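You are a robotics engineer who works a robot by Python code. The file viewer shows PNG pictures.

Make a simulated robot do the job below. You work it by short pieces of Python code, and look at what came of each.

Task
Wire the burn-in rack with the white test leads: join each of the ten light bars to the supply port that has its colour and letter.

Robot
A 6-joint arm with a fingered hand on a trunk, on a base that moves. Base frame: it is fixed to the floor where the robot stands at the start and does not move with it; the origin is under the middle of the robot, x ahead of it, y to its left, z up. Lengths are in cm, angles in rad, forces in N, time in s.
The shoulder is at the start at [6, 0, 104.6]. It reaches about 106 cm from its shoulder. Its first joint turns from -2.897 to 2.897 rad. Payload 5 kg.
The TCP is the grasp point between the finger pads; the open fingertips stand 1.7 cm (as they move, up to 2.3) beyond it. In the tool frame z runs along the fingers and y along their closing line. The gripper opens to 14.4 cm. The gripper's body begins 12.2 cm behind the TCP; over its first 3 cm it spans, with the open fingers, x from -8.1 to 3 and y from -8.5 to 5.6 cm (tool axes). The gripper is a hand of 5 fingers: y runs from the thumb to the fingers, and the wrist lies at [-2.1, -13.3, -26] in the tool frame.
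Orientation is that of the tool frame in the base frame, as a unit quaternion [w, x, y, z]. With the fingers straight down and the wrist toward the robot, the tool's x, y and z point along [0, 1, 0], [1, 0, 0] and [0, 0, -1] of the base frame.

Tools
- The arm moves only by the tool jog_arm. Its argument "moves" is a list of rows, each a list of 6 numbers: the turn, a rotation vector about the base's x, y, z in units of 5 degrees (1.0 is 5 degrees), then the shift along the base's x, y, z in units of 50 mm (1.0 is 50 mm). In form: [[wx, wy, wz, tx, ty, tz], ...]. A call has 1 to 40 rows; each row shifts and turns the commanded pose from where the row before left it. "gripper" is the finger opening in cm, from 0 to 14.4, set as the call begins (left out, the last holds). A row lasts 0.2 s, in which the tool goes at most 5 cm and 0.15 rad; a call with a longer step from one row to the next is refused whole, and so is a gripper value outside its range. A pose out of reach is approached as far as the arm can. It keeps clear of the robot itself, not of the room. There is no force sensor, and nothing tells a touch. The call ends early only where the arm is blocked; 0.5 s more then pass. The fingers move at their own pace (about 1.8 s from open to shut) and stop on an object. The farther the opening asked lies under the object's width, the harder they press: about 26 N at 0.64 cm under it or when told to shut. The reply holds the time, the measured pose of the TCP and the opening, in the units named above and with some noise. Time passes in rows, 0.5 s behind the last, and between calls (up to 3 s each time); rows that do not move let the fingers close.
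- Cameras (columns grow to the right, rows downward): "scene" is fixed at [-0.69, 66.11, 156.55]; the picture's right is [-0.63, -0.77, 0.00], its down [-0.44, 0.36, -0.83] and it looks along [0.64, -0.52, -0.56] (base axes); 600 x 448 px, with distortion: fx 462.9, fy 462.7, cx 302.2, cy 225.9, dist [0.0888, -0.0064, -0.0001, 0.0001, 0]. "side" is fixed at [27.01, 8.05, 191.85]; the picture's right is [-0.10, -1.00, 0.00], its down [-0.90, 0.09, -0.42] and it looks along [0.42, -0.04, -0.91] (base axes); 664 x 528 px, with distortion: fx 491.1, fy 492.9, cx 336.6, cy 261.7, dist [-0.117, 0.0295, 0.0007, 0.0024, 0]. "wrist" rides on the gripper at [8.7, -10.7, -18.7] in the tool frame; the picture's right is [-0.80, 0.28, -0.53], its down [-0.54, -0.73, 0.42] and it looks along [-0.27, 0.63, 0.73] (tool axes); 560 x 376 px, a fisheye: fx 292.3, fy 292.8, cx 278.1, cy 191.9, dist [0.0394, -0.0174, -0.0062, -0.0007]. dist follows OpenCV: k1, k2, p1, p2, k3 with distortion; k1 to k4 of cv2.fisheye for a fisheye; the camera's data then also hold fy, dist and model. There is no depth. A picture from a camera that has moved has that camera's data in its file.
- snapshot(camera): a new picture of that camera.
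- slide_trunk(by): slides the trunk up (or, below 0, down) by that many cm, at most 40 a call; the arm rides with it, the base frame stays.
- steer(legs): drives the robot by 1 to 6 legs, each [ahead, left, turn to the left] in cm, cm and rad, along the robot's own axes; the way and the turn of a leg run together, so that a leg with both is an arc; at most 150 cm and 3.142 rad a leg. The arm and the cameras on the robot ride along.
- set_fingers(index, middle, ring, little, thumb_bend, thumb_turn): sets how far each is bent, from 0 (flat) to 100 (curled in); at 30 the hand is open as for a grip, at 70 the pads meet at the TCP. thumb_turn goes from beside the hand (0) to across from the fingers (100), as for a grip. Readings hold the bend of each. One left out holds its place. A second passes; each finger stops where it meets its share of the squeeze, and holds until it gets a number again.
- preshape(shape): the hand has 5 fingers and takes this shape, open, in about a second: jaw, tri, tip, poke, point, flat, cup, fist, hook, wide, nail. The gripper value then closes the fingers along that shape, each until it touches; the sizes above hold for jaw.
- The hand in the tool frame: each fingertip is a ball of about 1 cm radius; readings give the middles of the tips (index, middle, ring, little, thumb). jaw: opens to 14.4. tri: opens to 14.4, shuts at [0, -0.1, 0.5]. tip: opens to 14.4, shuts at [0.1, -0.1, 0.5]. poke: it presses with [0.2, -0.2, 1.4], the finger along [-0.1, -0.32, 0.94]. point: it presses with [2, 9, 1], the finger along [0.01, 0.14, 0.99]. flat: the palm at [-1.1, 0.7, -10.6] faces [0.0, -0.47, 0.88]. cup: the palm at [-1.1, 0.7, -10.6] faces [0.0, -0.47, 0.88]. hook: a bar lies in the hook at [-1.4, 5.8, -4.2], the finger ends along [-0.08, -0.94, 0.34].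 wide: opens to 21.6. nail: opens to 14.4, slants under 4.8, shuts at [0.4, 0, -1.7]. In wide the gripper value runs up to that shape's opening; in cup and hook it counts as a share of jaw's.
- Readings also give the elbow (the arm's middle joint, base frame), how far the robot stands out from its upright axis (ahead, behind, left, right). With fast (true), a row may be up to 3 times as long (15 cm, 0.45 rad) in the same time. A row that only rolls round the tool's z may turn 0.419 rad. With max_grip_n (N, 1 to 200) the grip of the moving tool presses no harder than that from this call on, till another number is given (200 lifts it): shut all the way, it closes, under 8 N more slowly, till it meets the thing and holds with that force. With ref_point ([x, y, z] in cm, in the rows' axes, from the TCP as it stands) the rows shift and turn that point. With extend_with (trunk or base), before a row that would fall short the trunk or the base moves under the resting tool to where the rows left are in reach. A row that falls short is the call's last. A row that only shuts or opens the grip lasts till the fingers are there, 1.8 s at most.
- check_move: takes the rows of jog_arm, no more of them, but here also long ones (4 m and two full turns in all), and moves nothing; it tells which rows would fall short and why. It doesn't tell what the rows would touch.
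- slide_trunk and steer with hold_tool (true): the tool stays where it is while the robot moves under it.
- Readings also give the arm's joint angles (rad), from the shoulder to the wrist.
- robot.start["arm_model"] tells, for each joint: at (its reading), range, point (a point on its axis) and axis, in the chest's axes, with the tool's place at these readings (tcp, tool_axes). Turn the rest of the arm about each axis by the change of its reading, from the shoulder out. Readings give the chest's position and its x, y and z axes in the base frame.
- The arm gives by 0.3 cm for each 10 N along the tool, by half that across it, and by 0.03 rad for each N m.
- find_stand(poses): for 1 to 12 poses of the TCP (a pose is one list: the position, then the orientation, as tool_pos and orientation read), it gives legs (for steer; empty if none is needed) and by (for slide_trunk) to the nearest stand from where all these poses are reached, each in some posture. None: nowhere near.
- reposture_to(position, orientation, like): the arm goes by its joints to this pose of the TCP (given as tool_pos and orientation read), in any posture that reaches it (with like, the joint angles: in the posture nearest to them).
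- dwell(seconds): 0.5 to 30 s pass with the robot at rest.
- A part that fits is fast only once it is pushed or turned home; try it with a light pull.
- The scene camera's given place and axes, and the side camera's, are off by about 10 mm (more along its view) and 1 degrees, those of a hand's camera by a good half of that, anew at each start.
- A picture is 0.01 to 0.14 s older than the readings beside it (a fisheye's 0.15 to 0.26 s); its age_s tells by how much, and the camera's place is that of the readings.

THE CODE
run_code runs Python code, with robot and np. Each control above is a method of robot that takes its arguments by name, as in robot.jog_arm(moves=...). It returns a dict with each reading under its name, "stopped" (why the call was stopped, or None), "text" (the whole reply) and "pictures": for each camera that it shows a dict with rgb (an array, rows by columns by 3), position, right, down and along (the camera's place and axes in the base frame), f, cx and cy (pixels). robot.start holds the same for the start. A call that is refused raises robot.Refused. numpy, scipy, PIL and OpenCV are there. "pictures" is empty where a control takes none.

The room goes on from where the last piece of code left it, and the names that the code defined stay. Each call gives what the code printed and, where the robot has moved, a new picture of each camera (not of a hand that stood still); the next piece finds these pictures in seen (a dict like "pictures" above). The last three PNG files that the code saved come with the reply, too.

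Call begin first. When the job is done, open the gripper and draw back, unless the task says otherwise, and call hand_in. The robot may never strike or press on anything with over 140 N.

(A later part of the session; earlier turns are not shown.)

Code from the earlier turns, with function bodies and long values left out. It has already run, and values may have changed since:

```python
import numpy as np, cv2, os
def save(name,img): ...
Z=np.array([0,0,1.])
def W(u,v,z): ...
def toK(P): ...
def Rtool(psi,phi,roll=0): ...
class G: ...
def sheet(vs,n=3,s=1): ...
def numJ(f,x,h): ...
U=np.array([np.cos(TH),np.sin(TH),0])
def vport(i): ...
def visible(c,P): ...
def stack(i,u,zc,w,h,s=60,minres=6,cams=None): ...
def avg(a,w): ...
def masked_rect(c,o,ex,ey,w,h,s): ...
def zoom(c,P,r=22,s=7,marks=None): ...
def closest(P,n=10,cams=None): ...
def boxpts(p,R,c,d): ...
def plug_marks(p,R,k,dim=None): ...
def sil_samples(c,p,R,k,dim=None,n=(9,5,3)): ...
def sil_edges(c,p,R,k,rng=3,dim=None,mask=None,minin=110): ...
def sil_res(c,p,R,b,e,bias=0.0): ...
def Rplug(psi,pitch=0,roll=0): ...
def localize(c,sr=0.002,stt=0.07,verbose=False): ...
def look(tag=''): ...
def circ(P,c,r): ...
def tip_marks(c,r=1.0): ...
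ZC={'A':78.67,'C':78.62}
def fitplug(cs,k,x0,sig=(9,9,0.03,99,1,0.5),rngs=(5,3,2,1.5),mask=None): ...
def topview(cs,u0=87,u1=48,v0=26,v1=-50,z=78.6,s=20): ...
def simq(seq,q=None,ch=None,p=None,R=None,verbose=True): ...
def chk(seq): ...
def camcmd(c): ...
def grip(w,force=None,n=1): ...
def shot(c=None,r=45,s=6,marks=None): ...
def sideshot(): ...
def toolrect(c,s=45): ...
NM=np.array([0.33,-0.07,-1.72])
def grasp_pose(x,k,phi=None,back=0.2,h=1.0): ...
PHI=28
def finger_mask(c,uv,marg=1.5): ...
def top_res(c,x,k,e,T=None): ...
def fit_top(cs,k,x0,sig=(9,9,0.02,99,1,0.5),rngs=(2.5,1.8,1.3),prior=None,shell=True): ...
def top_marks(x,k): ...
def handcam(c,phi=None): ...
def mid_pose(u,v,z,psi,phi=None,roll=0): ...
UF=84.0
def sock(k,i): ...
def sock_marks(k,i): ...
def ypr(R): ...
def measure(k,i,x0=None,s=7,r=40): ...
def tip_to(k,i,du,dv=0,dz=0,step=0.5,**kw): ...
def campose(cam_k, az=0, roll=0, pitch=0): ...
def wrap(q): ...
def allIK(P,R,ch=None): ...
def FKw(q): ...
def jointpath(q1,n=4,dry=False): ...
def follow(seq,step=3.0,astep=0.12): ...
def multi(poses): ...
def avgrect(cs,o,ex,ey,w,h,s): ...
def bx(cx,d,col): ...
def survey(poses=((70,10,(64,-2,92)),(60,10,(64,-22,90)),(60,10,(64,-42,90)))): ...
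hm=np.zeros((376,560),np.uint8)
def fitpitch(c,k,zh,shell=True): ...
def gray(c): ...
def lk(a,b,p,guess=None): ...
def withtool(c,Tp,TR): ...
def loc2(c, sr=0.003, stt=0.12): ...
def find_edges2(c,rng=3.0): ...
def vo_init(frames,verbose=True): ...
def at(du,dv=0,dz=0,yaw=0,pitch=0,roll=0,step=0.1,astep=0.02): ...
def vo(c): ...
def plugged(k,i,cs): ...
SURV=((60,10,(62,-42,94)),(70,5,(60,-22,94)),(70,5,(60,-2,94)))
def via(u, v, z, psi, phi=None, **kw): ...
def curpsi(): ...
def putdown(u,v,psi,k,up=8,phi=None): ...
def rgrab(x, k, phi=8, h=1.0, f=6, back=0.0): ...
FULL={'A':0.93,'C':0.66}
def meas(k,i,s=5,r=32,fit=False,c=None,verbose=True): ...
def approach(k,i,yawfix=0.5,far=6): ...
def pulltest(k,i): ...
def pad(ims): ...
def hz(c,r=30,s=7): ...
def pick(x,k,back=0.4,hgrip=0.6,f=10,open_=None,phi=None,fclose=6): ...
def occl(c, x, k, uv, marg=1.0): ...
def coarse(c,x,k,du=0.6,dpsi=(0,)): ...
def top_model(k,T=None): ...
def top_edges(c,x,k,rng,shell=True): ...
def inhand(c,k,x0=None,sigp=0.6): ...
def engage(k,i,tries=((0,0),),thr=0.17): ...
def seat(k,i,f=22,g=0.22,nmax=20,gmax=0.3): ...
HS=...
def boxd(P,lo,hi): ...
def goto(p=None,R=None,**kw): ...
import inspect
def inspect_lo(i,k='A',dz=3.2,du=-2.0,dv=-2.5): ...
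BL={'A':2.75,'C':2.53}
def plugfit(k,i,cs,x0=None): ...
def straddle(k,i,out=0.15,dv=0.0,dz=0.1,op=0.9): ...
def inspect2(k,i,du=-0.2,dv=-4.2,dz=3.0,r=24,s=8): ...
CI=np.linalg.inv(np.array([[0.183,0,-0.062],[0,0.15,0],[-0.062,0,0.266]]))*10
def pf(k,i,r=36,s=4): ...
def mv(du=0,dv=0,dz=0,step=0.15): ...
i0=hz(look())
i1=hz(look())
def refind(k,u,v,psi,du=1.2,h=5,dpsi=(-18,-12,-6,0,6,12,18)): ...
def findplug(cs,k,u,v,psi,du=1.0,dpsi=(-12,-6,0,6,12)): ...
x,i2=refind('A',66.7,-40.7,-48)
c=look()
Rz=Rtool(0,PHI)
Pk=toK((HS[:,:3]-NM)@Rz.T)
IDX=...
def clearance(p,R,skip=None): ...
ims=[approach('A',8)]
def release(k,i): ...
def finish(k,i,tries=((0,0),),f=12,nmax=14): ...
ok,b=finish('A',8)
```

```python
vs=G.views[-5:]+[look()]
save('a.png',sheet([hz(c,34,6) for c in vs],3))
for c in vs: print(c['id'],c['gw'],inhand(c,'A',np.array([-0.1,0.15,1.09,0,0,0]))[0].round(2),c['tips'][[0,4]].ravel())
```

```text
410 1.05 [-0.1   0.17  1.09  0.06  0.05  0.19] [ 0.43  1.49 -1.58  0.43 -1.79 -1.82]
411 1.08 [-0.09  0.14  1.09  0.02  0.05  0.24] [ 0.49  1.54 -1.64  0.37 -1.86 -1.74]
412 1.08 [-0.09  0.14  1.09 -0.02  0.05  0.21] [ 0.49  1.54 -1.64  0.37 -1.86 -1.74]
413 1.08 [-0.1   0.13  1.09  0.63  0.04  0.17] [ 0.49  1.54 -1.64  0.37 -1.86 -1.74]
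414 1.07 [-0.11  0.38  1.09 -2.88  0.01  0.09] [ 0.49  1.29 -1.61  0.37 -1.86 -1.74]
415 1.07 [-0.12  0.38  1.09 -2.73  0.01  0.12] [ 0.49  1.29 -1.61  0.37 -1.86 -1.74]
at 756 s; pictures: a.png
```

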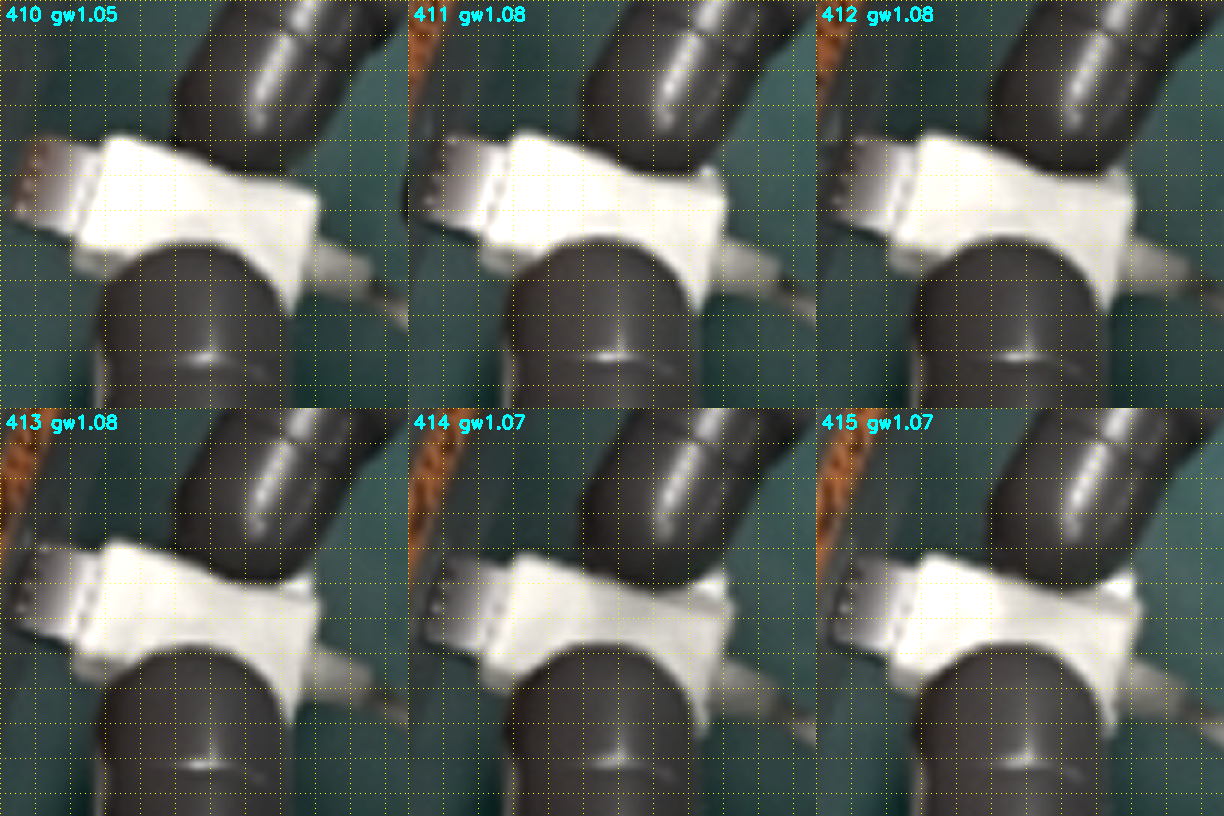

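```python
grip(0,6,1)
goto(G.cp-1.5*U,step=0.7,check=False); goto(G.cp-3.5*U+0.7*Z,step=1.2); via(71,-39,83,-30,step=1.5); via(66.5,-40.5,81,-48,step=1.5)
putdown(66.5,-40.5,-48,'A',up=4)
x,i2=refind('A',66.7,-40.7,-48)
ims=pick(x,'A',f=6,hgrip=0.5)
via(70,-39,84,-30,step=1.5); via(74,-36,84.5,-5,step=1.5)
ims.append(approach('A',8)); ims.append(hz(G.views[-1],32,5))
save('a.png',sheet(pad(ims),3))
```

```text
plug A [ 66.79 -40.86  78.67 -46.43   0.     0.25] 42 0.23
refit [ 0.2   0.22 -0.    0.42 -0.02  0.09] 29 0.13
closed gw 1.39 read-cmd [-0.1   0.23  0.39] inhand [ 0.04  0.17  1.09  2.36 -0.03  0.45]
lifted gw 1.07 inhand [ 0.03  0.19  1.09  2.59 -0.01  0.34] 31 0.32
inhand [0.03 0.15 1.09 0.73 0.03 0.23] 33 0.28 gw 1.12
vo 118 off [-0.18  0.16 -0.06] [-0.15 -0.4   0.16]
 cmd [-0.5 -0.   0. ] give [ 0.03  0.01 -0.  ] 118 | hand [0.04 0.16 0.25] 33 | tip [-0.65  0.17 -0.05]
at 784 s; pictures: scene, wrist, side, a.png
```

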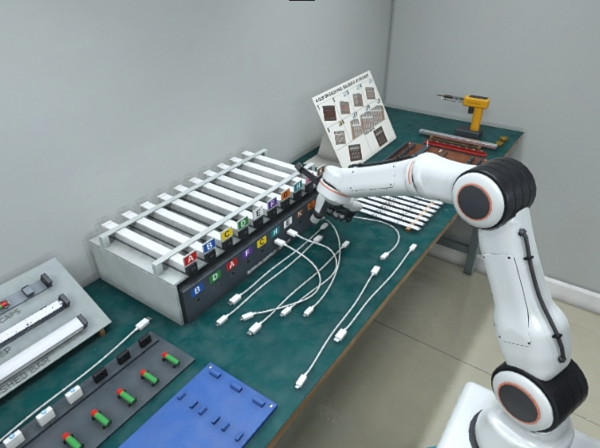

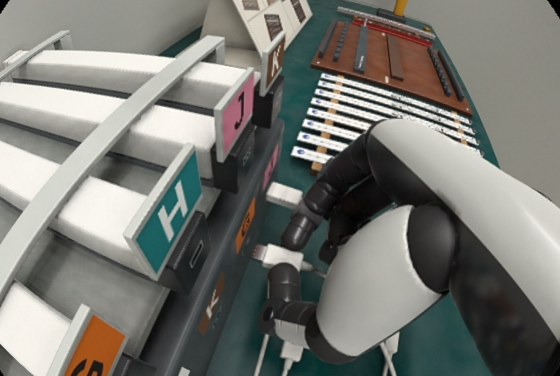

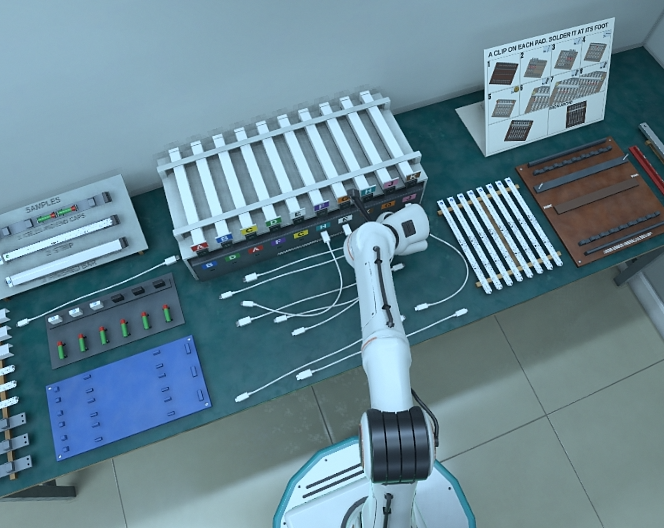

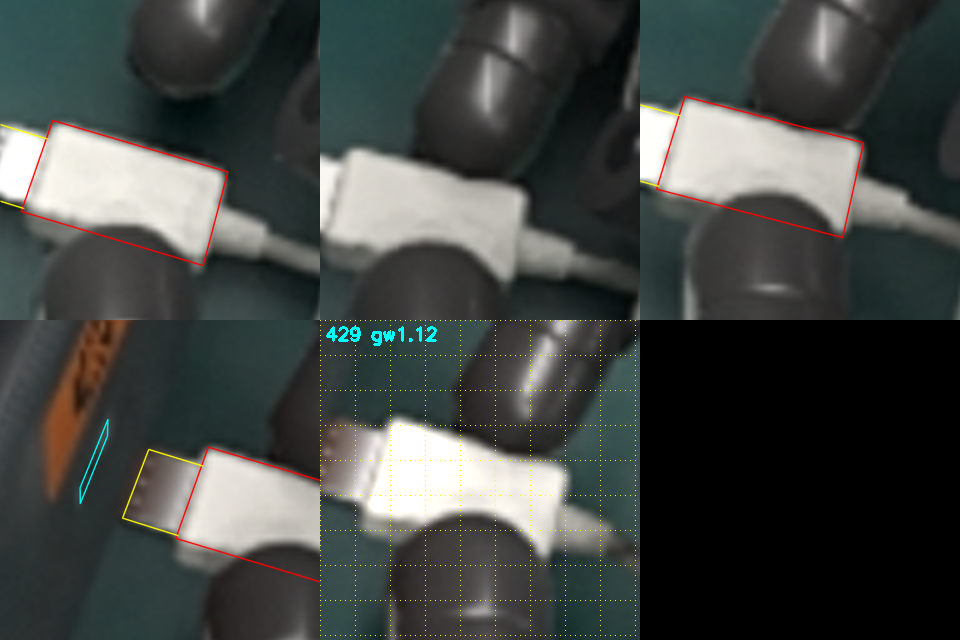

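```python
def finish(k,i,tries=((0,0),),nmax=14,f=22):
    G.log=[]; ok,ims=engage(k,i,tries)
    if ok:
        ok,b=seat(k,i,f=f,nmax=nmax); ims+=b; print('depths',[float(a) for a in G.log])
        if ok: ok,im=pulltest(k,i); ims.append(im)
        if np.median(G.log[-3:])>0.6*FULL[k]:
            act=toK(G.cp-G.p0)+G.m['give']
            if not ok: at(act[0],act[1],act[2]-0.03)
            ims.append(release(k,i))
    print('RESULT',k,i,ok,(k,i) in G.done); return ok,ims
ok,b=finish('A',8)
save('a.png',sheet(pad(b),4))
```

```text
try 0 0
 cmd [-0.3 -0.   0. ] give [-0.02  0.01  0.07] 114 | hand [0.04 0.15 0.46] 34 | tip [-0.33  0.01  0.07]
 cmd [-0.2 -0.   0. ] give [-0.02  0.08  0.08] 114 | hand [0.04 0.16 0.21] 35 | tip [-0.24  0.06  0.03]
 cmd [-0.12  0.    0.  ] give [-0.05  0.07  0.03] 112 | hand [ 0.04  0.16 -0.09] 31 | tip [-0.18  0.01 -0.04]
 cmd [0.13 0.   0.  ] give [-0.09  0.04  0.05] 110 | hand [0.02 0.18 0.48] 31 | tip [0.01 0.01 0.01]
 cmd [0.22 0.   0.  ] give [-0.11  0.02  0.05] 107 | hand [0.03 0.18 0.92] 32 | tip [0.09 0.01 0.01]
 cmd [ 0.31  0.   -0.05] give [-0.14  0.01  0.11] 107 | hand [0.   0.18 1.41] 32 | tip [0.12 0.02 0.02]
 cmd [ 0.39 -0.   -0.05] give [-0.08  0.    0.04] 102 | hand [-0.02  0.22 -1.24] 26 | tip [ 0.24 -0.06 -0.05]
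depths [0.26, 0.29, 0.32, 0.36, 0.41, 0.37, 0.45, 0.45, 0.45, 0.45, 0.46, 0.48, 0.53, 0.55]
RESULT A 8 False False
at 800 s; pictures: scene, wrist, side, a.png
```

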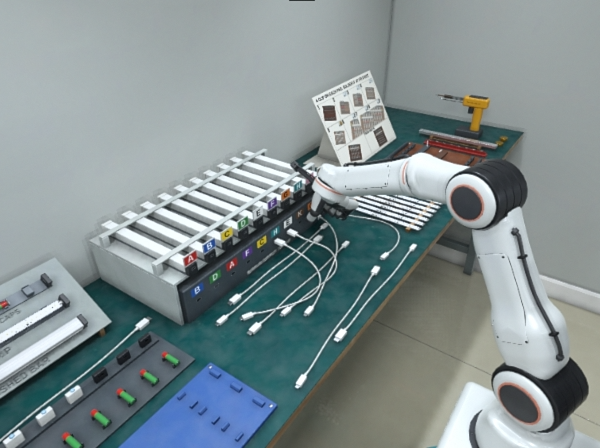

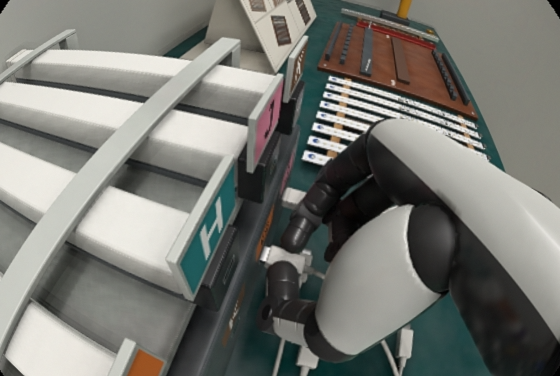

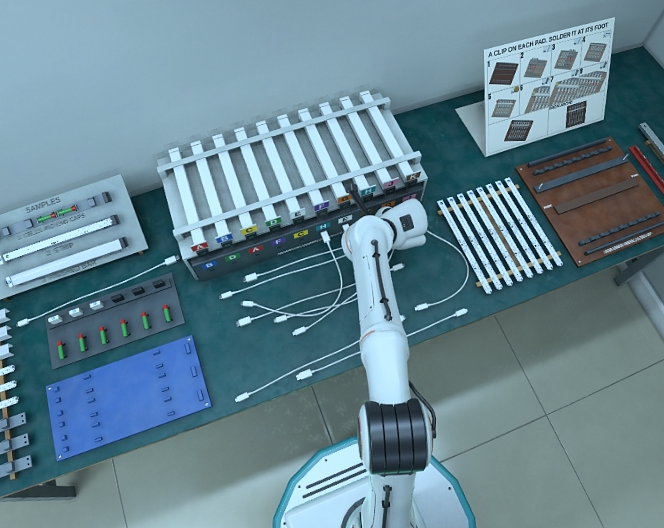

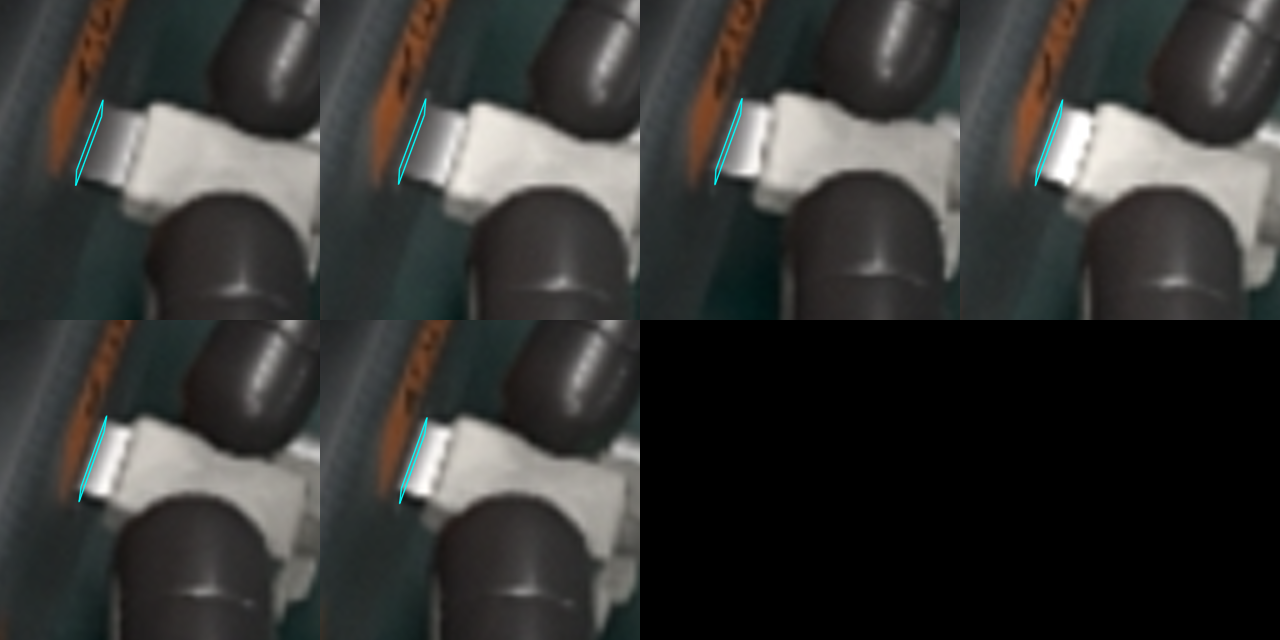

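```python
def home(k,i,d=None,Fmax=26,nmax=22,op=0.4,verbose=False,dz0=-0.2):
    d=G.d if d is None else d; s=sock(k,i); G.skip=(k,i); G.e0=None
    vr=d[1]-np.radians(d[3])*BL[k]/2     # sideways place of the plug's rear
    u0=UF+d[0]-BL[k]-1.3
    via(u0-0.5,s[1]+vr,s[2]+2.3,0,step=1.5,grip=1.0,force=20); e=toK(localize(look())['Tp']-G.cp)
    goto(*mid_pose(u0-e[0]*0.7,s[1]+vr-e[1]*0.7-0.05,s[2]+dz0-0.1,0),step=0.6,check=False); grip(op,32,2)
    def m():
        c=localize(look()); y,d,n,mad=plugfit(k,i,[c],x0=coarse(c,G.y,k,0.24,(-3,0,3))); G.y=y; G.d=d; G.e=toK(c['Tp']-c['cp']); G.c=c
        G.F=-CI@(G.e-G.e0) if G.e0 is not None else np.zeros(3)
        if verbose: print(' gw',c['gw'],'mid',(toK(G.cp+G.cR@NM)-s).round(2),'F',G.F.round(0),'plug',d[[0,1,3,4]].round(2),n)
        return zoom(c,W(*s)-2*U,36,4)
    G.y=np.r_[s-np.array([BL[k]/2,0,0]),0,0,0]+np.r_[d[:2],0,d[3],0,0]
    ims=[m()]; G.e0=G.e.copy(); log=[]; wig=[(0,-0.12),(-0.14,0),(0,0.12),(0.14,0)]; j=0; good=0; last=-9
    for it in range(nmax):
        F=G.F; du=0.2 if F[0]<8 else 0.12 if F[0]<Fmax-4 else 0.0
        dz=-0.3*du*(F[0]>5)-np.clip(0.008*F[2],-0.05,0.05)*(F[0]>8); dv=np.clip(0.02*G.d[3],-0.08,0.08)*(F[0]>5)-np.clip(0.005*F[1],-0.04,0.04)*(F[0]>8)
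        if F[0]>14 and G.d[0]<last+0.04: dv+=wig[j%4][0]; dz+=wig[j%4][1]; j+=1
        last=G.d[0]; mv(du,dv,dz,0.2); im=m(); log.append((int(G.F[0]),float(G.d[0].round(2))))
        if it%3==2: ims.append(im)
        good=good+1 if (G.d[0]>-0.05 and G.F[0]>14) else 0
        if good>=3 or G.c['gw']>op+0.6: break
    print('home',log); ims.append(im)
    mv(-0.55,0,0.15,0.25); grip(1.0,20,1); mv(-0.5,0,0,0.5); mv(-0.4,0,2.5,1); robot.dwell(seconds=0.5); G.e0=None; ims.append(m()); G.skip=None
    print('HOMED',k,i,G.d[[0,1,3,4]].round(2)); return ims
act=toK(G.cp-G.p0)+G.m['give']; at(act[0],act[1],act[2]-0.03)
def release(k,i):
    dep=G.m['depth']; G.skip=(k,i); grip({'A':1.65,'C':1.3}[k],12,2); goto(G.cp+1.5*Z-0.6*U,step=0.5,check=False); goto(G.cp+1.3*Z-1.9*U,step=1,check=False); robot.dwell(seconds=0.5)
    G.done.add((k,i)); G.skip=None; c=localize(look()); x=np.r_[sock(k,i)-np.array([BL[k]/2+max(0,FULL[k]-dep),0,0]),0,0,0]
    y,d,n,mad=plugfit(k,i,[c],x0=coarse(c,x,k,0.36,(-6,-3,0,3,6))); G.d=d; print('released',k,i,d.round(2),n,mad); return zoom(c,W(*y[:3]),36,4,top_marks(y,k)[:1])
ims=[release('A',8)]
ims+=home('A',8,verbose=True)
save('a.png',sheet(ims,4))
```

```text
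released A 8 [-0.44  0.12 -0.01 -2.7   0.14  1.29] 38 0.31
 gw 0.35 mid [-4.46 -0.01 -0.3 ] F [0. 0. 0.] plug [-0.41  0.11 -4.2  -1.14] 44
 gw 0.38 mid [-4.26 -0.01 -0.3 ] F [5. 1. 3.] plug [-0.43  0.11 -2.85  1.02] 47
 gw 0.38 mid [-4.06 -0.01 -0.3 ] F [ 7. -2.  2.] plug [-0.44  0.12 -2.89  1.36] 43
 gw 0.4 mid [-3.86 -0.06 -0.36] F [ 9. -1.  4.] plug [-0.44  0.11 -2.35  1.64] 43
 gw 0.43 mid [-3.74 -0.11 -0.43] F [14. -0. 11.] plug [-0.44  0.2  -3.08  0.  ] 41
 gw 0.48 mid [-3.62 -0.17 -0.52] F [14.  3.  4.] plug [-0.44  0.08 -1.71  1.  ] 39
 gw 0.52 mid [-3.5  -0.22 -0.71] F [16.  5. -0.] plug [-0.45  0.06 -1.18  1.35] 37
 gw 0.62 mid [-3.38 -0.41 -0.74] F [20.  3.  4.] plug [-0.43  0.04 -1.04  0.45] 33
 gw 0.52 mid [-3.26 -0.44 -0.69] F [28.  1.  9.] plug [-0.45  0.03  0.1   0.98] 32
 gw 0.55 mid [-3.26 -0.31 -0.74] F [27.  9.  5.] plug [-0.43  0.04 -0.78  0.78] 32
 gw 0.56 mid [-3.26 -0.36 -0.9 ] F [24.  3.  3.] plug [-0.44  0.07 -1.87  1.69] 35
 gw 0.53 mid [-3.26 -0.56 -0.93] F [22. -4.  2.] plug [-0.39  0.06 -2.48 -0.16] 34
 gw 0.53 mid [-3.26 -0.59 -0.94] F [22. -4.  1.] plug [-0.2   0.04 -2.06  0.43] 35
 gw 0.55 mid [-3.14 -0.61 -0.99] F [29. -7.  2.] plug [-0.43  0.09 -0.82  1.45] 31
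 gw 0.54 mid [-3.14 -0.59 -0.89] F [27. -3.  4.] plug [-0.42  0.06 -1.49  0.74] 32
 gw 0.54 mid [-3.14 -0.46 -0.92] F [26.  6.  3.] plug [-0.42  0.05 -1.81  0.25] 30
 gw 0.54 mid [-3.14 -0.53 -1.07] F [25.  0. -2.] plug [-0.18  0.05 -2.92 -0.14] 29
 gw 0.54 mid [-3.14 -0.59 -1.05] F [25. -3.  1.] plug [-0.43  0.06 -2.15 -0.26] 30
 gw 0.55 mid [-3.14 -0.76 -1.06] F [25. -8.  3.] plug [-0.43  0.07 -2.24  0.13] 31
 gw 0.54 mid [-3.14 -0.77 -0.97] F [25. -7.  6.] plug [-0.44  0.06 -2.61 -0.67] 30
 gw 0.54 mid [-3.14 -0.64 -1.01] F [25.  4.  3.] plug [-0.43  0.03 -1.79 -0.35] 31
 gw 0.55 mid [-3.14 -0.7  -1.16] F [22. -2. -2.] plug [-0.43  0.05 -2.44 -0.53] 29
 gw 0.58 mid [-3.02 -0.88 -1.18] F [ 29. -12.   2.] plug [-0.44  0.04 -1.12  1.71] 33
home [(4, -0.43), (7, -0.44), (9, -0.44), (13, -0.44), (14, -0.44), (16, -0.45), (19, -0.43), (28, -0.45), (26, -0.43), (23, -0.44), (22, -0.39), (21, -0.2), (28, -0.43), (26, -0.42), (26, -0.42), (24, -0.18), (24, -0.43), (24, -0.43), (24, -0.44), (24, -0.43), (21, -0.43), (28, -0.44)]
 gw 0.98 mid [-4.47 -0.88  1.47] F [0. 0. 0.] plug [-0.52 -0.1   1.51 -1.85] 48
HOMED A 8 [-0.52 -0.1   1.51 -1.85]
at 826 s; pictures: scene, wrist, side, a.png
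```

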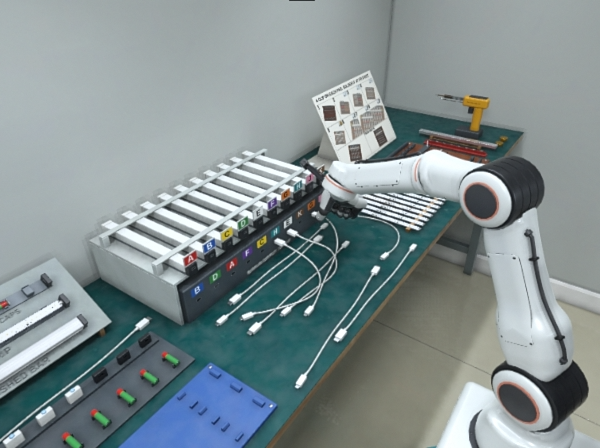

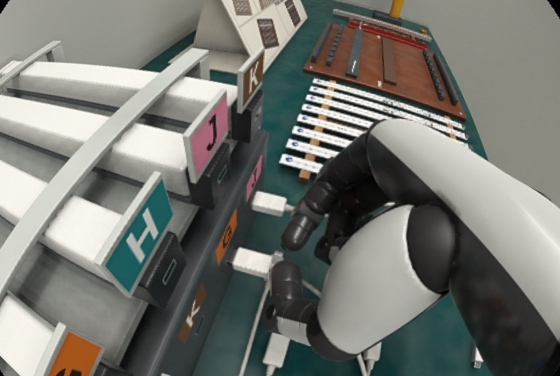

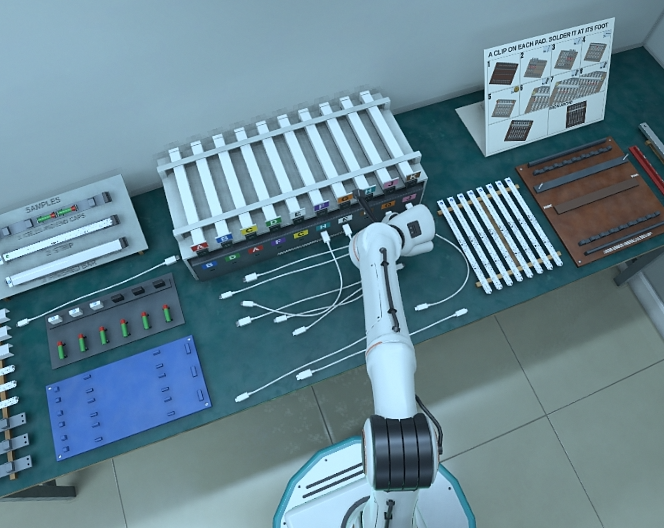

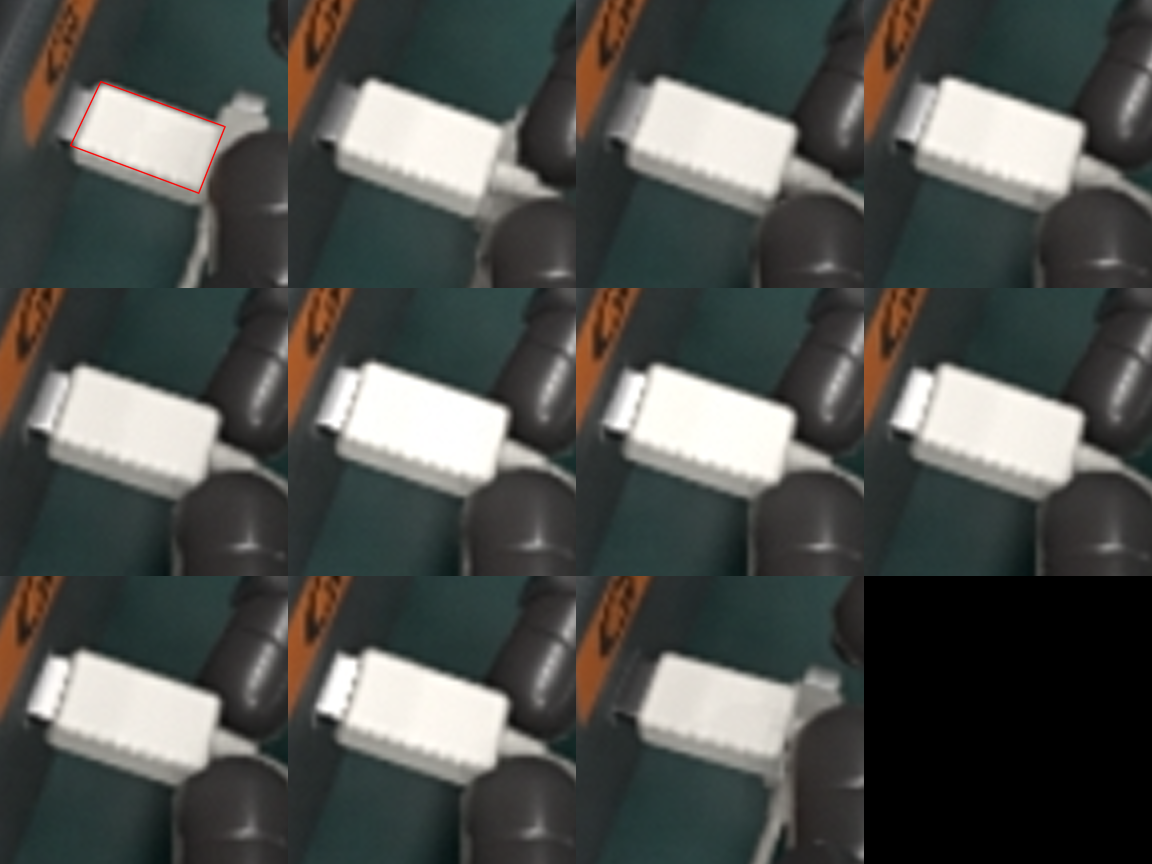

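```python
def tilt(k,i,d0=None):
    s=sock(k,i); cs=[]
    for (du,dv,dz,psi) in [(-7,5,4,0),(-7,-8,4,0)]:
        via(s[0]+du,s[1]+dv,s[2]+dz,psi,step=2.5); robot.dwell(seconds=0.5); cs+= [localize(look()),localize(look())]
    x=np.r_[s-np.array([BL[k]/2,0,0]),0,0,0]; y=x.copy(); y[0]+=(G.d[0] if d0 is None else d0)
    y=coarse(cs[-1],y,k,0.36,(-6,-3,0,3,6)); y,n,mad=fit_top(cs,k,y,sig=(9,9,0.3,99,20,2),shell=False,prior=x,rngs=(3.5,2.5,1.8,1.3))
    print('tilt',k,i,(y-x).round(2),n,mad,[toK(c['position']).round(0) for c in cs[::2]]); G.tc=cs; G.d=y-x
    return [zoom(c,W(*y[:3]),26,8,top_marks(y,k)) for c in cs[::2]]
ims=tilt('A',8)
save('a.png',sheet(ims,2))
```

```text
tilt A 8 [-0.59  0.05  0.23  0.19 -3.1   0.72] 186 0.28 [array([ 77., -20., 106.]), array([ 77., -33., 106.])]
at 829 s; pictures: scene, wrist, side, a.png
```

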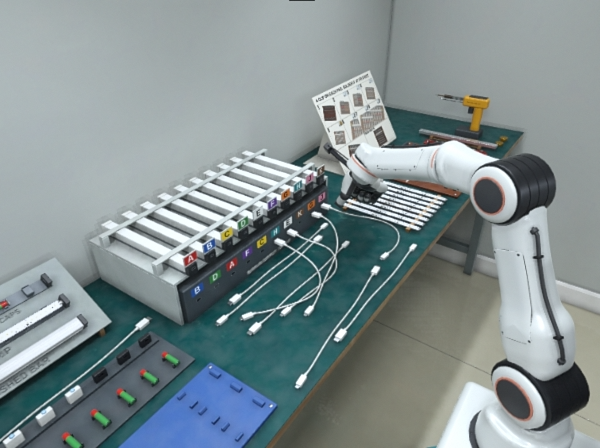

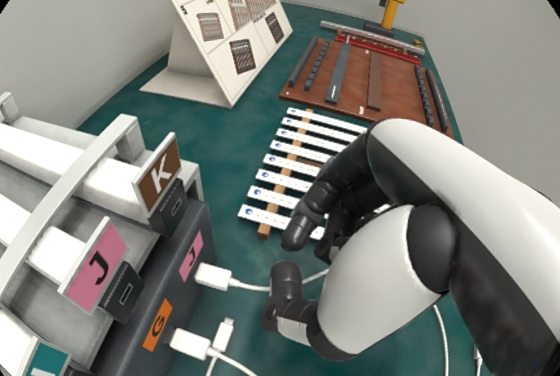

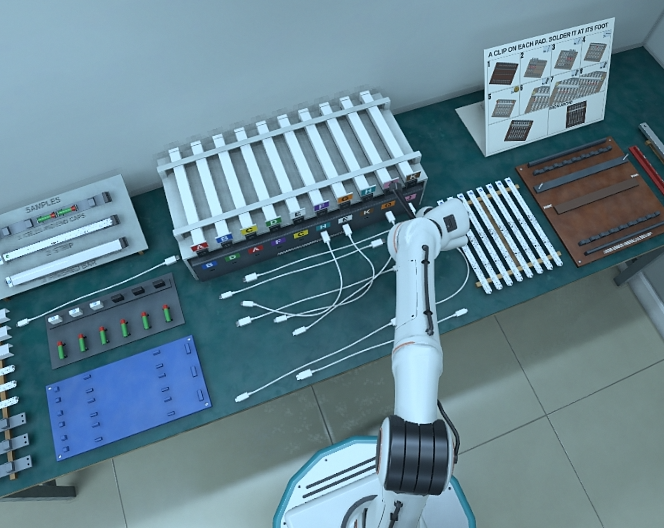

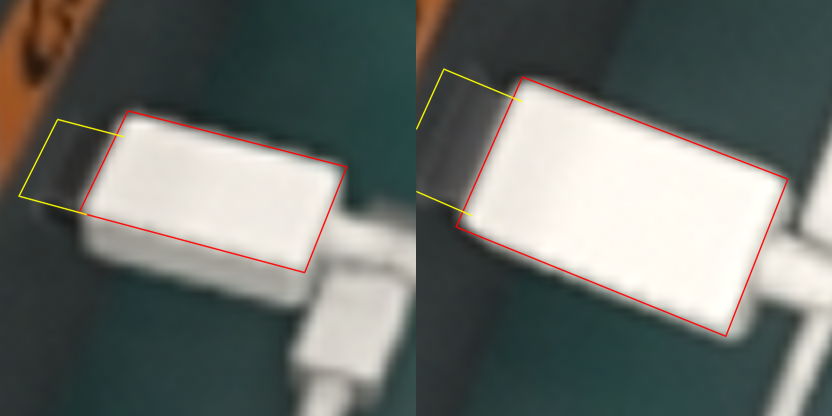

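```python
def hstart(k,i,d=None,op=0.4,dz0=0.0,dv0=-0.05,force=32):
    d=G.d if d is None else d; s=sock(k,i); G.skip=(k,i); G.e0=None; G.hk=(k,i)
    vr=d[1]-np.radians(d[3])*BL[k]/2; u0=UF+d[0]-BL[k]-1.3
    via(u0-0.5,s[1]+vr,s[2]+2.3,0,step=2,grip=1.0,force=20); e=toK(localize(look())['Tp']-G.cp)
    goto(*mid_pose(u0-e[0]*0.7,s[1]+vr-e[1]*0.7+dv0,s[2]+dz0-0.1,0),step=0.6,check=False); grip(op,force,2)
    G.y=np.r_[s-np.array([BL[k]/2,0,0]),0,0,0]+np.r_[d[:2],0,d[3],0,0]
    im=hm(); G.e0=G.e.copy(); return im
def hm(verbose=True):
    k,i=G.hk; s=sock(k,i); c=localize(look()); y=G.y.copy()
    cand=[plugfit(k,i,[c],x0=y0) for y0 in (y,coarse(c,y,k,0.3,(-3,0,3)),y+np.array([0.2,0,0,0,0,0]))]
    y,d,n,mad=max(cand,key=lambda a:np.sum(np.isin(top_model(k)[3][top_edges(c,a[0],k,1.0,False)[:,0].astype(int)],(1,2)))-a[3])
    G.y=y; G.d=d; G.e=toK(c['Tp']-c['cp']); G.c=c
    G.F=-CI@(G.e-G.e0) if G.e0 is not None else np.zeros(3)
    if verbose: print(' gw',c['gw'],'mid',(toK(G.cp+G.cR@NM)-s).round(2),'off',G.e.round(2),'F',G.F.round(0),'plug',d[[0,1,3,4]].round(2),n)
    return zoom(c,W(*s)-2*U,36,4)
def hend():
    mv(-0.55,0,0.1,0.25); grip(1.1,20,1); mv(-0.5,0,0,0.5); mv(-0.4,0,2.5,1); robot.dwell(seconds=0.5); G.e0=None; im=hm(); G.skip=None; return im
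ims=[hstart('A',8,d=np.array([-0.55,0.0,0,0,0,0]),dz0=0.25)]
for d in [(0.25,0,0),(0.2,0,0),(0.2,0,-0.03),(0.15,0,-0.05),(0.15,0,-0.05),(0.12,0,-0.08),(0.05,0,-0.1),(0.05,0,-0.1),(0.05,0,-0.1),(0.05,0,-0.1),(0.05,0,-0.1)]:
    if G.F[0]>28: d=(0,0,-0.1)
    mv(*d); ims.append(hm())
save('a.png',sheet(ims,4))
```

```text
gw 0.28 mid [-4.52 -0.19  0.15] off [-0.22  0.31 -0.  ] F [0. 0. 0.] plug [-0.51 -0.03 -0.75 -2.43] 48
 gw 0.35 mid [-4.27 -0.19  0.15] off [-0.24  0.19 -0.  ] F [1. 8. 0.] plug [-0.57 -0.01  0.2   0.04] 47
 gw 0.47 mid [-4.07 -0.19  0.15] off [-0.31  0.27  0.01] F [5. 3. 1.] plug [-0.56  0.04 -1.51 -0.14] 48
 gw 0.44 mid [-3.87 -0.19  0.12] off [-0.43  0.25 -0.04] F [13.  4.  5.] plug [-0.46  0.15 -4.66  0.86] 48
 gw 0.44 mid [-3.72 -0.19  0.07] off [-0.56  0.3  -0.05] F [21.  1.  7.] plug [-0.44  0.09 -3.08  0.66] 47
 gw 0.4 mid [-3.57 -0.19  0.02] off [-0.56  0.37 -0.05] F [21. -4.  7.] plug [-0.24  0.13 -4.01  0.99] 48
 gw 0.42 mid [-3.45 -0.19 -0.06] off [-0.56  0.32 -0.06] F [21. -1.  7.] plug [-0.05  0.11 -3.12  1.89] 48
 gw 0.49 mid [-3.4  -0.19 -0.16] off [-0.55  0.29  0.01] F [20.  1.  4.] plug [-0.05  0.09 -2.61  2.13] 48
 gw 0.5 mid [-3.35 -0.19 -0.26] off [-0.56  0.24  0.03] F [20.  4.  4.] plug [-0.04  0.09 -2.17  2.97] 47
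 gw 0.49 mid [-3.3  -0.19 -0.36] off [-0.54  0.24 -0.01] F [19.  4.  5.] plug [-0.03  0.11 -3.21  2.23] 47
 gw 0.4 mid [-3.25 -0.19 -0.46] off [-0.62  0.18  0.1 ] F [22.  8.  1.] plug [-0.03  0.12 -3.49  2.36] 45
 gw 0.4 mid [-3.2  -0.19 -0.56] off [-0.66  0.2   0.13] F [24.  7.  1.] plug [-0.03  0.14 -5.16  1.12] 43
at 841 s; pictures: scene, wrist, side, a.png
```

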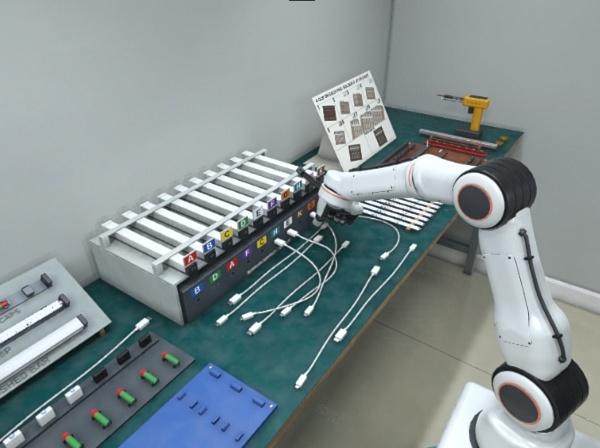

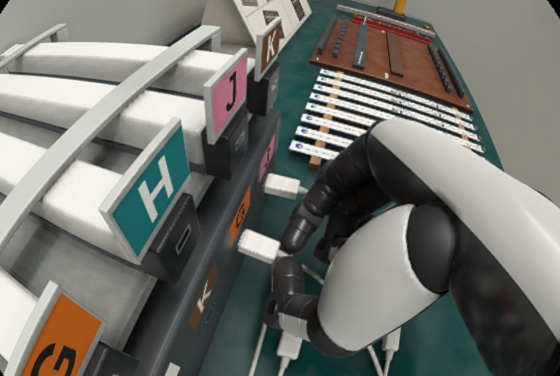

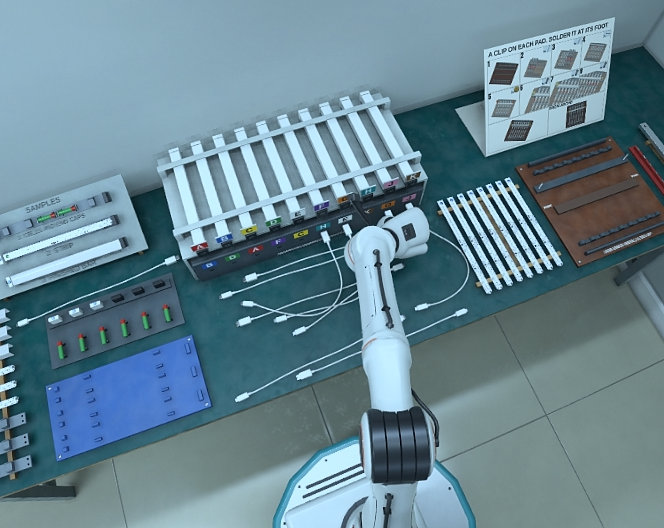

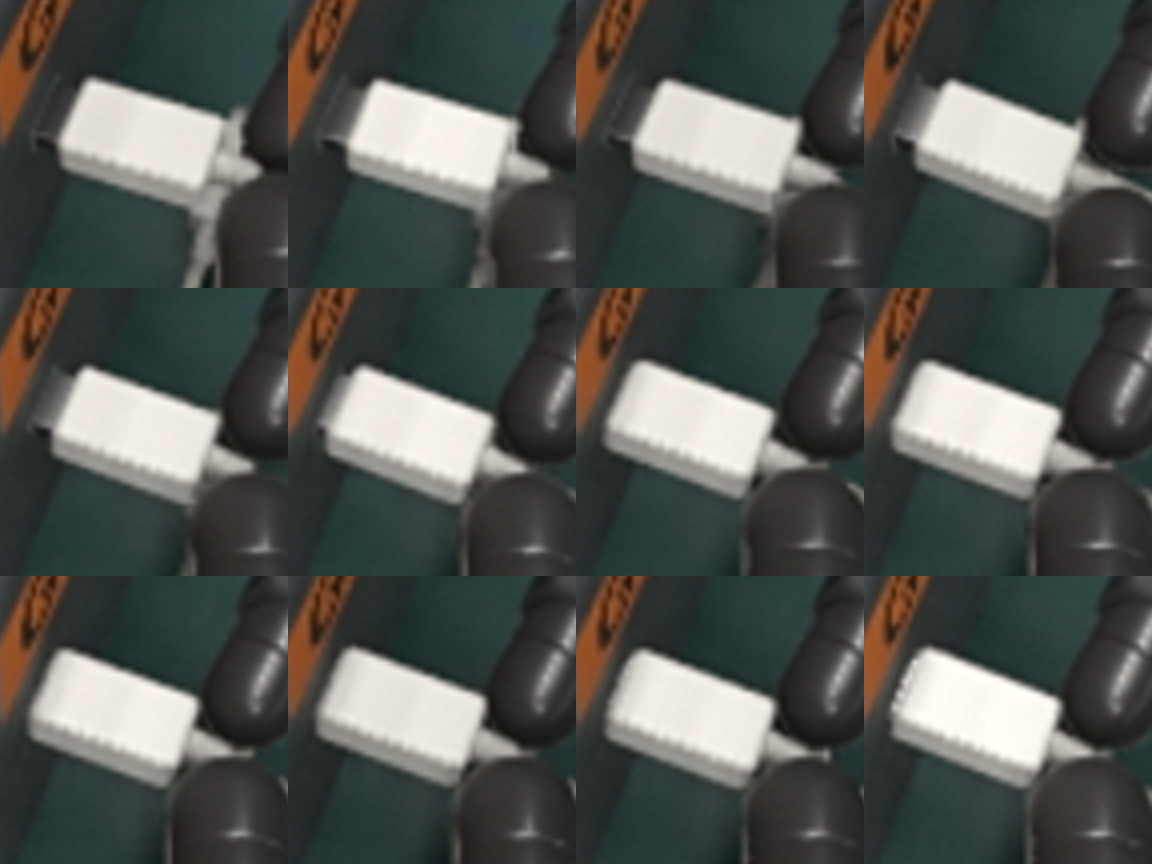

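```python
mv(0,-0.1,0.25); i0=hm(); i1=hend()
def home(k,i,d=None,op=0.4,dz0=0.25,Fmax=27,nmax=20,verbose=False,dv0=-0.1):
    ims=[hstart(k,i,d,op=op,dz0=dz0,dv0=dv0)]; log=[]; j=0; good=0; last=-9; zdown=0
    wig=[(0,-0.1),(0,-0.1),(-0.13,0.1),(0,0.1),(0.13,0.1),(0.13,0),(0,-0.1),(-0.13,0)]
    for it in range(nmax):
        F=G.F; du=0.22 if F[0]<9 else 0.14 if F[0]<Fmax-4 else 0.0; dv=dz=0
        if F[0]>9 and du>0 and zdown<0.2: dz=-0.05; zdown+=0.05
        if F[0]>19 and G.d[0]<last+0.04: dv+=wig[j%8][0]; dz+=wig[j%8][1]; j+=1
        last=G.d[0]; mv(du,dv,dz,0.25); im=hm(verbose); log.append((int(G.F[0]),float(G.d[0].round(2))))
        if it%3==2: ims.append(im)
        good=good+1 if (G.d[0]>-0.06 and G.F[0]>15) else 0
        if good>=3 or G.c['gw']>op+0.6: break
    print('home',log); ims.append(im); ims.append(hend()); print('HOMED',k,i,G.d[[0,1,3,4]].round(2)); return ims
via(72,-36,90,0,step=2.5,grip=2.5,force=20); via(62,-42,94,60,10)
cs=survey(SURV); G.cs=cs
save('a.png',sheet([i0,i1],2)); save('b.png',topview(cs,s=16))
```

```text
gw 0.49 mid [-3.2  -0.29 -0.31] off [-0.61  0.26 -0.08] F [25.  3.  9.] plug [-0.05  0.14 -4.88  1.34] 41
 gw 1.17 mid [-4.65 -0.29  2.29] off [-0.17  0.25  0.01] F [0. 0. 0.] plug [-0.03  0.03 -0.46  1.57] 48
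Traceback (most recent call last):
  File "code106", line 16, in <module>
    save('a.png',sheet([i0,i1],2)); save('b.png',topview(cs,s=16))
                                                 ~~~~~~~^^^^^^^^^
  File "code18", line 19, in topview
    sc=np.where(visible(c,P),(c['position'][2]-z)/d**2,0).reshape(X.shape)
                ~~~~~~~^^^^^
  File "code13", line 13, in visible
    ok[ok]&=hm[uv[ok,1].astype(int),uv[ok,0].astype(int)]==0
            ~~^^^^^^^^^^^^^^^^^^^^^^^^^^^^^^^^^^^^^^^^^^^
TypeError: 'function' object is not subscriptable
at 855 s; pictures: scene, wrist, side, a.png
```

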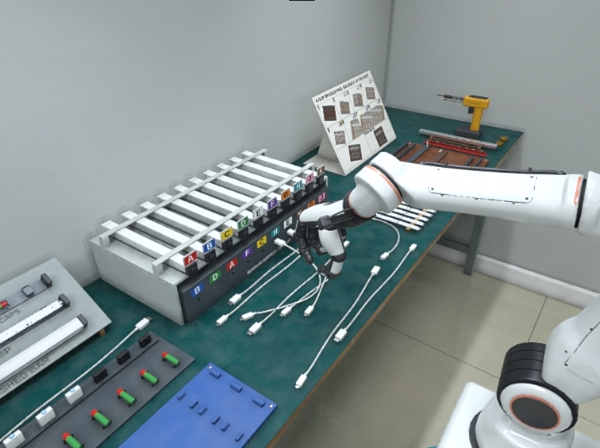

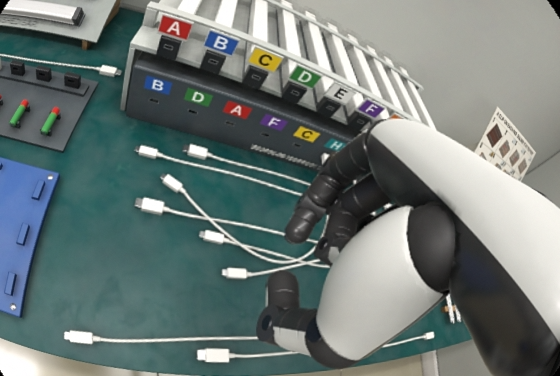

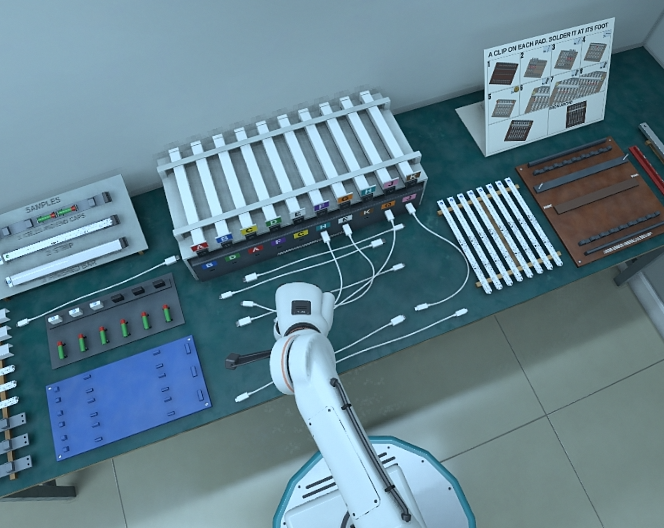

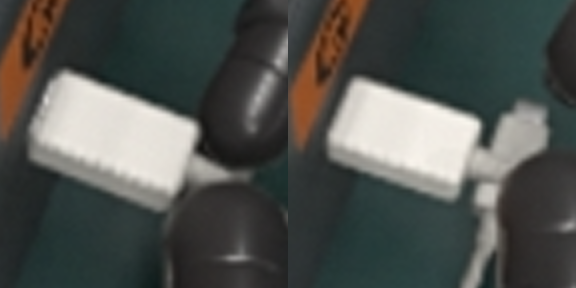

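```python
import linecache,re
hmeas=hm
hm=np.zeros((376,560),np.uint8); cv2.fillPoly(hm,[np.array([(365,115),(400,112),(560,195),(560,376),(450,376),(440,315),(345,372),(252,345),(252,268),(278,225),(308,175)])],1)
import textwrap
for fn in (hstart,hend,home):
    src=inspect.getsource(fn).replace('hm(','hmeas('); name='patched_'+fn.__name__
    linecache.cache[name]=(len(src),None,src.splitlines(True),name); exec(compile(src,name,'exec'),globals())
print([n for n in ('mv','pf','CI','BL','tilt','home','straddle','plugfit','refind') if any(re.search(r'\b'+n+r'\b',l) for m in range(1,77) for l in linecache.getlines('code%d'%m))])
save('b.png',topview(G.cs,s=16))
```

```text
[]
at 855 s; pictures: b.png
```

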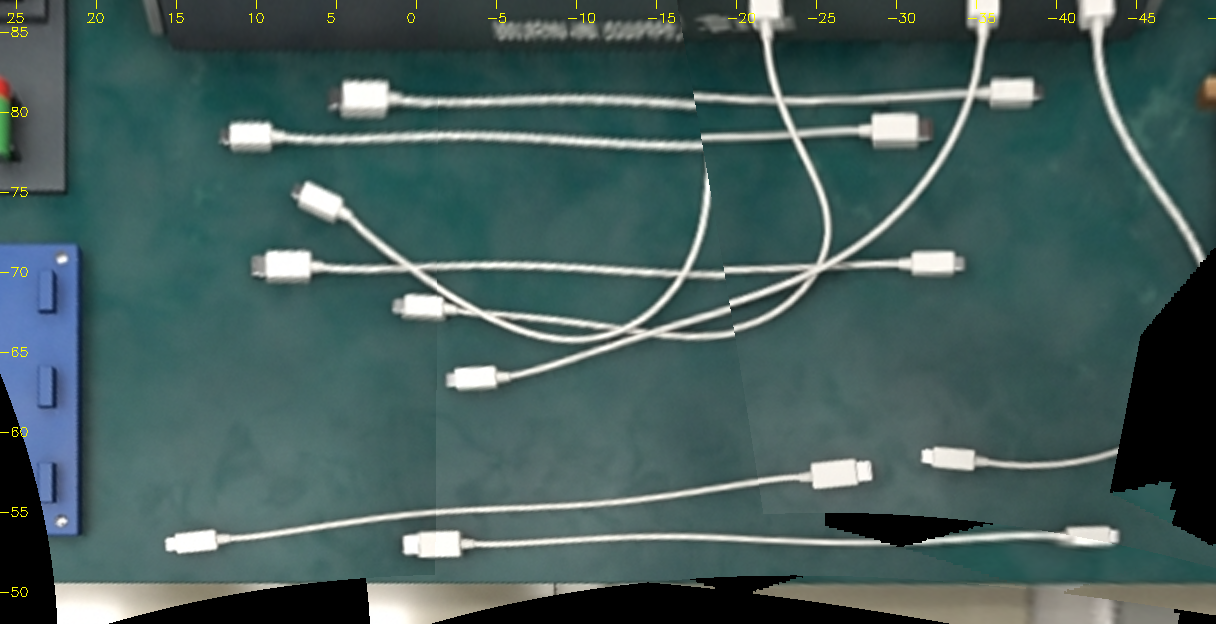

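```python
x=findplug(G.cs,'A',57.4,-26.4,-84)
via(61,-15,90,0)
ims=pick(x,'A',f=6,hgrip=0.5)
via(60,-40,82.5,-80,step=2); via(71,-43,83,-55,step=1.5); c=look(); print(c['gw'],inhand(c,'A',G.xi)[0].round(2))
via(72,-36,84.5,-25,step=1.5); via(73.5,-30,85,-3,step=1.5)
c=look(); print(c['gw'],inhand(c,'A',G.xi)[0].round(2)); ims.append(hz(c,32,5))
save('a.png',sheet(pad(ims),4))
```

```text
plug A [ 57.35 -26.2   78.67 -84.15   0.02   0.04] 47 0.11
refit [ 0.23 -0.52 -0.    0.42  0.03  0.18] 41 0.23
closed gw 1.51 read-cmd [-0.17  0.42  0.45] inhand [ 0.02  0.13  1.09 -0.6   0.04  0.07]
lifted gw 0.17 inhand [ 0.08 -0.05  1.09  2.4   0.    0.  ] 0 9
0.03 [-0.04  0.01  1.09  5.4   0.    0.  ]
0.03 [-0.1  -0.23  1.09  2.4   0.    0.  ]
at 877 s; pictures: scene, wrist, side, a.png
```

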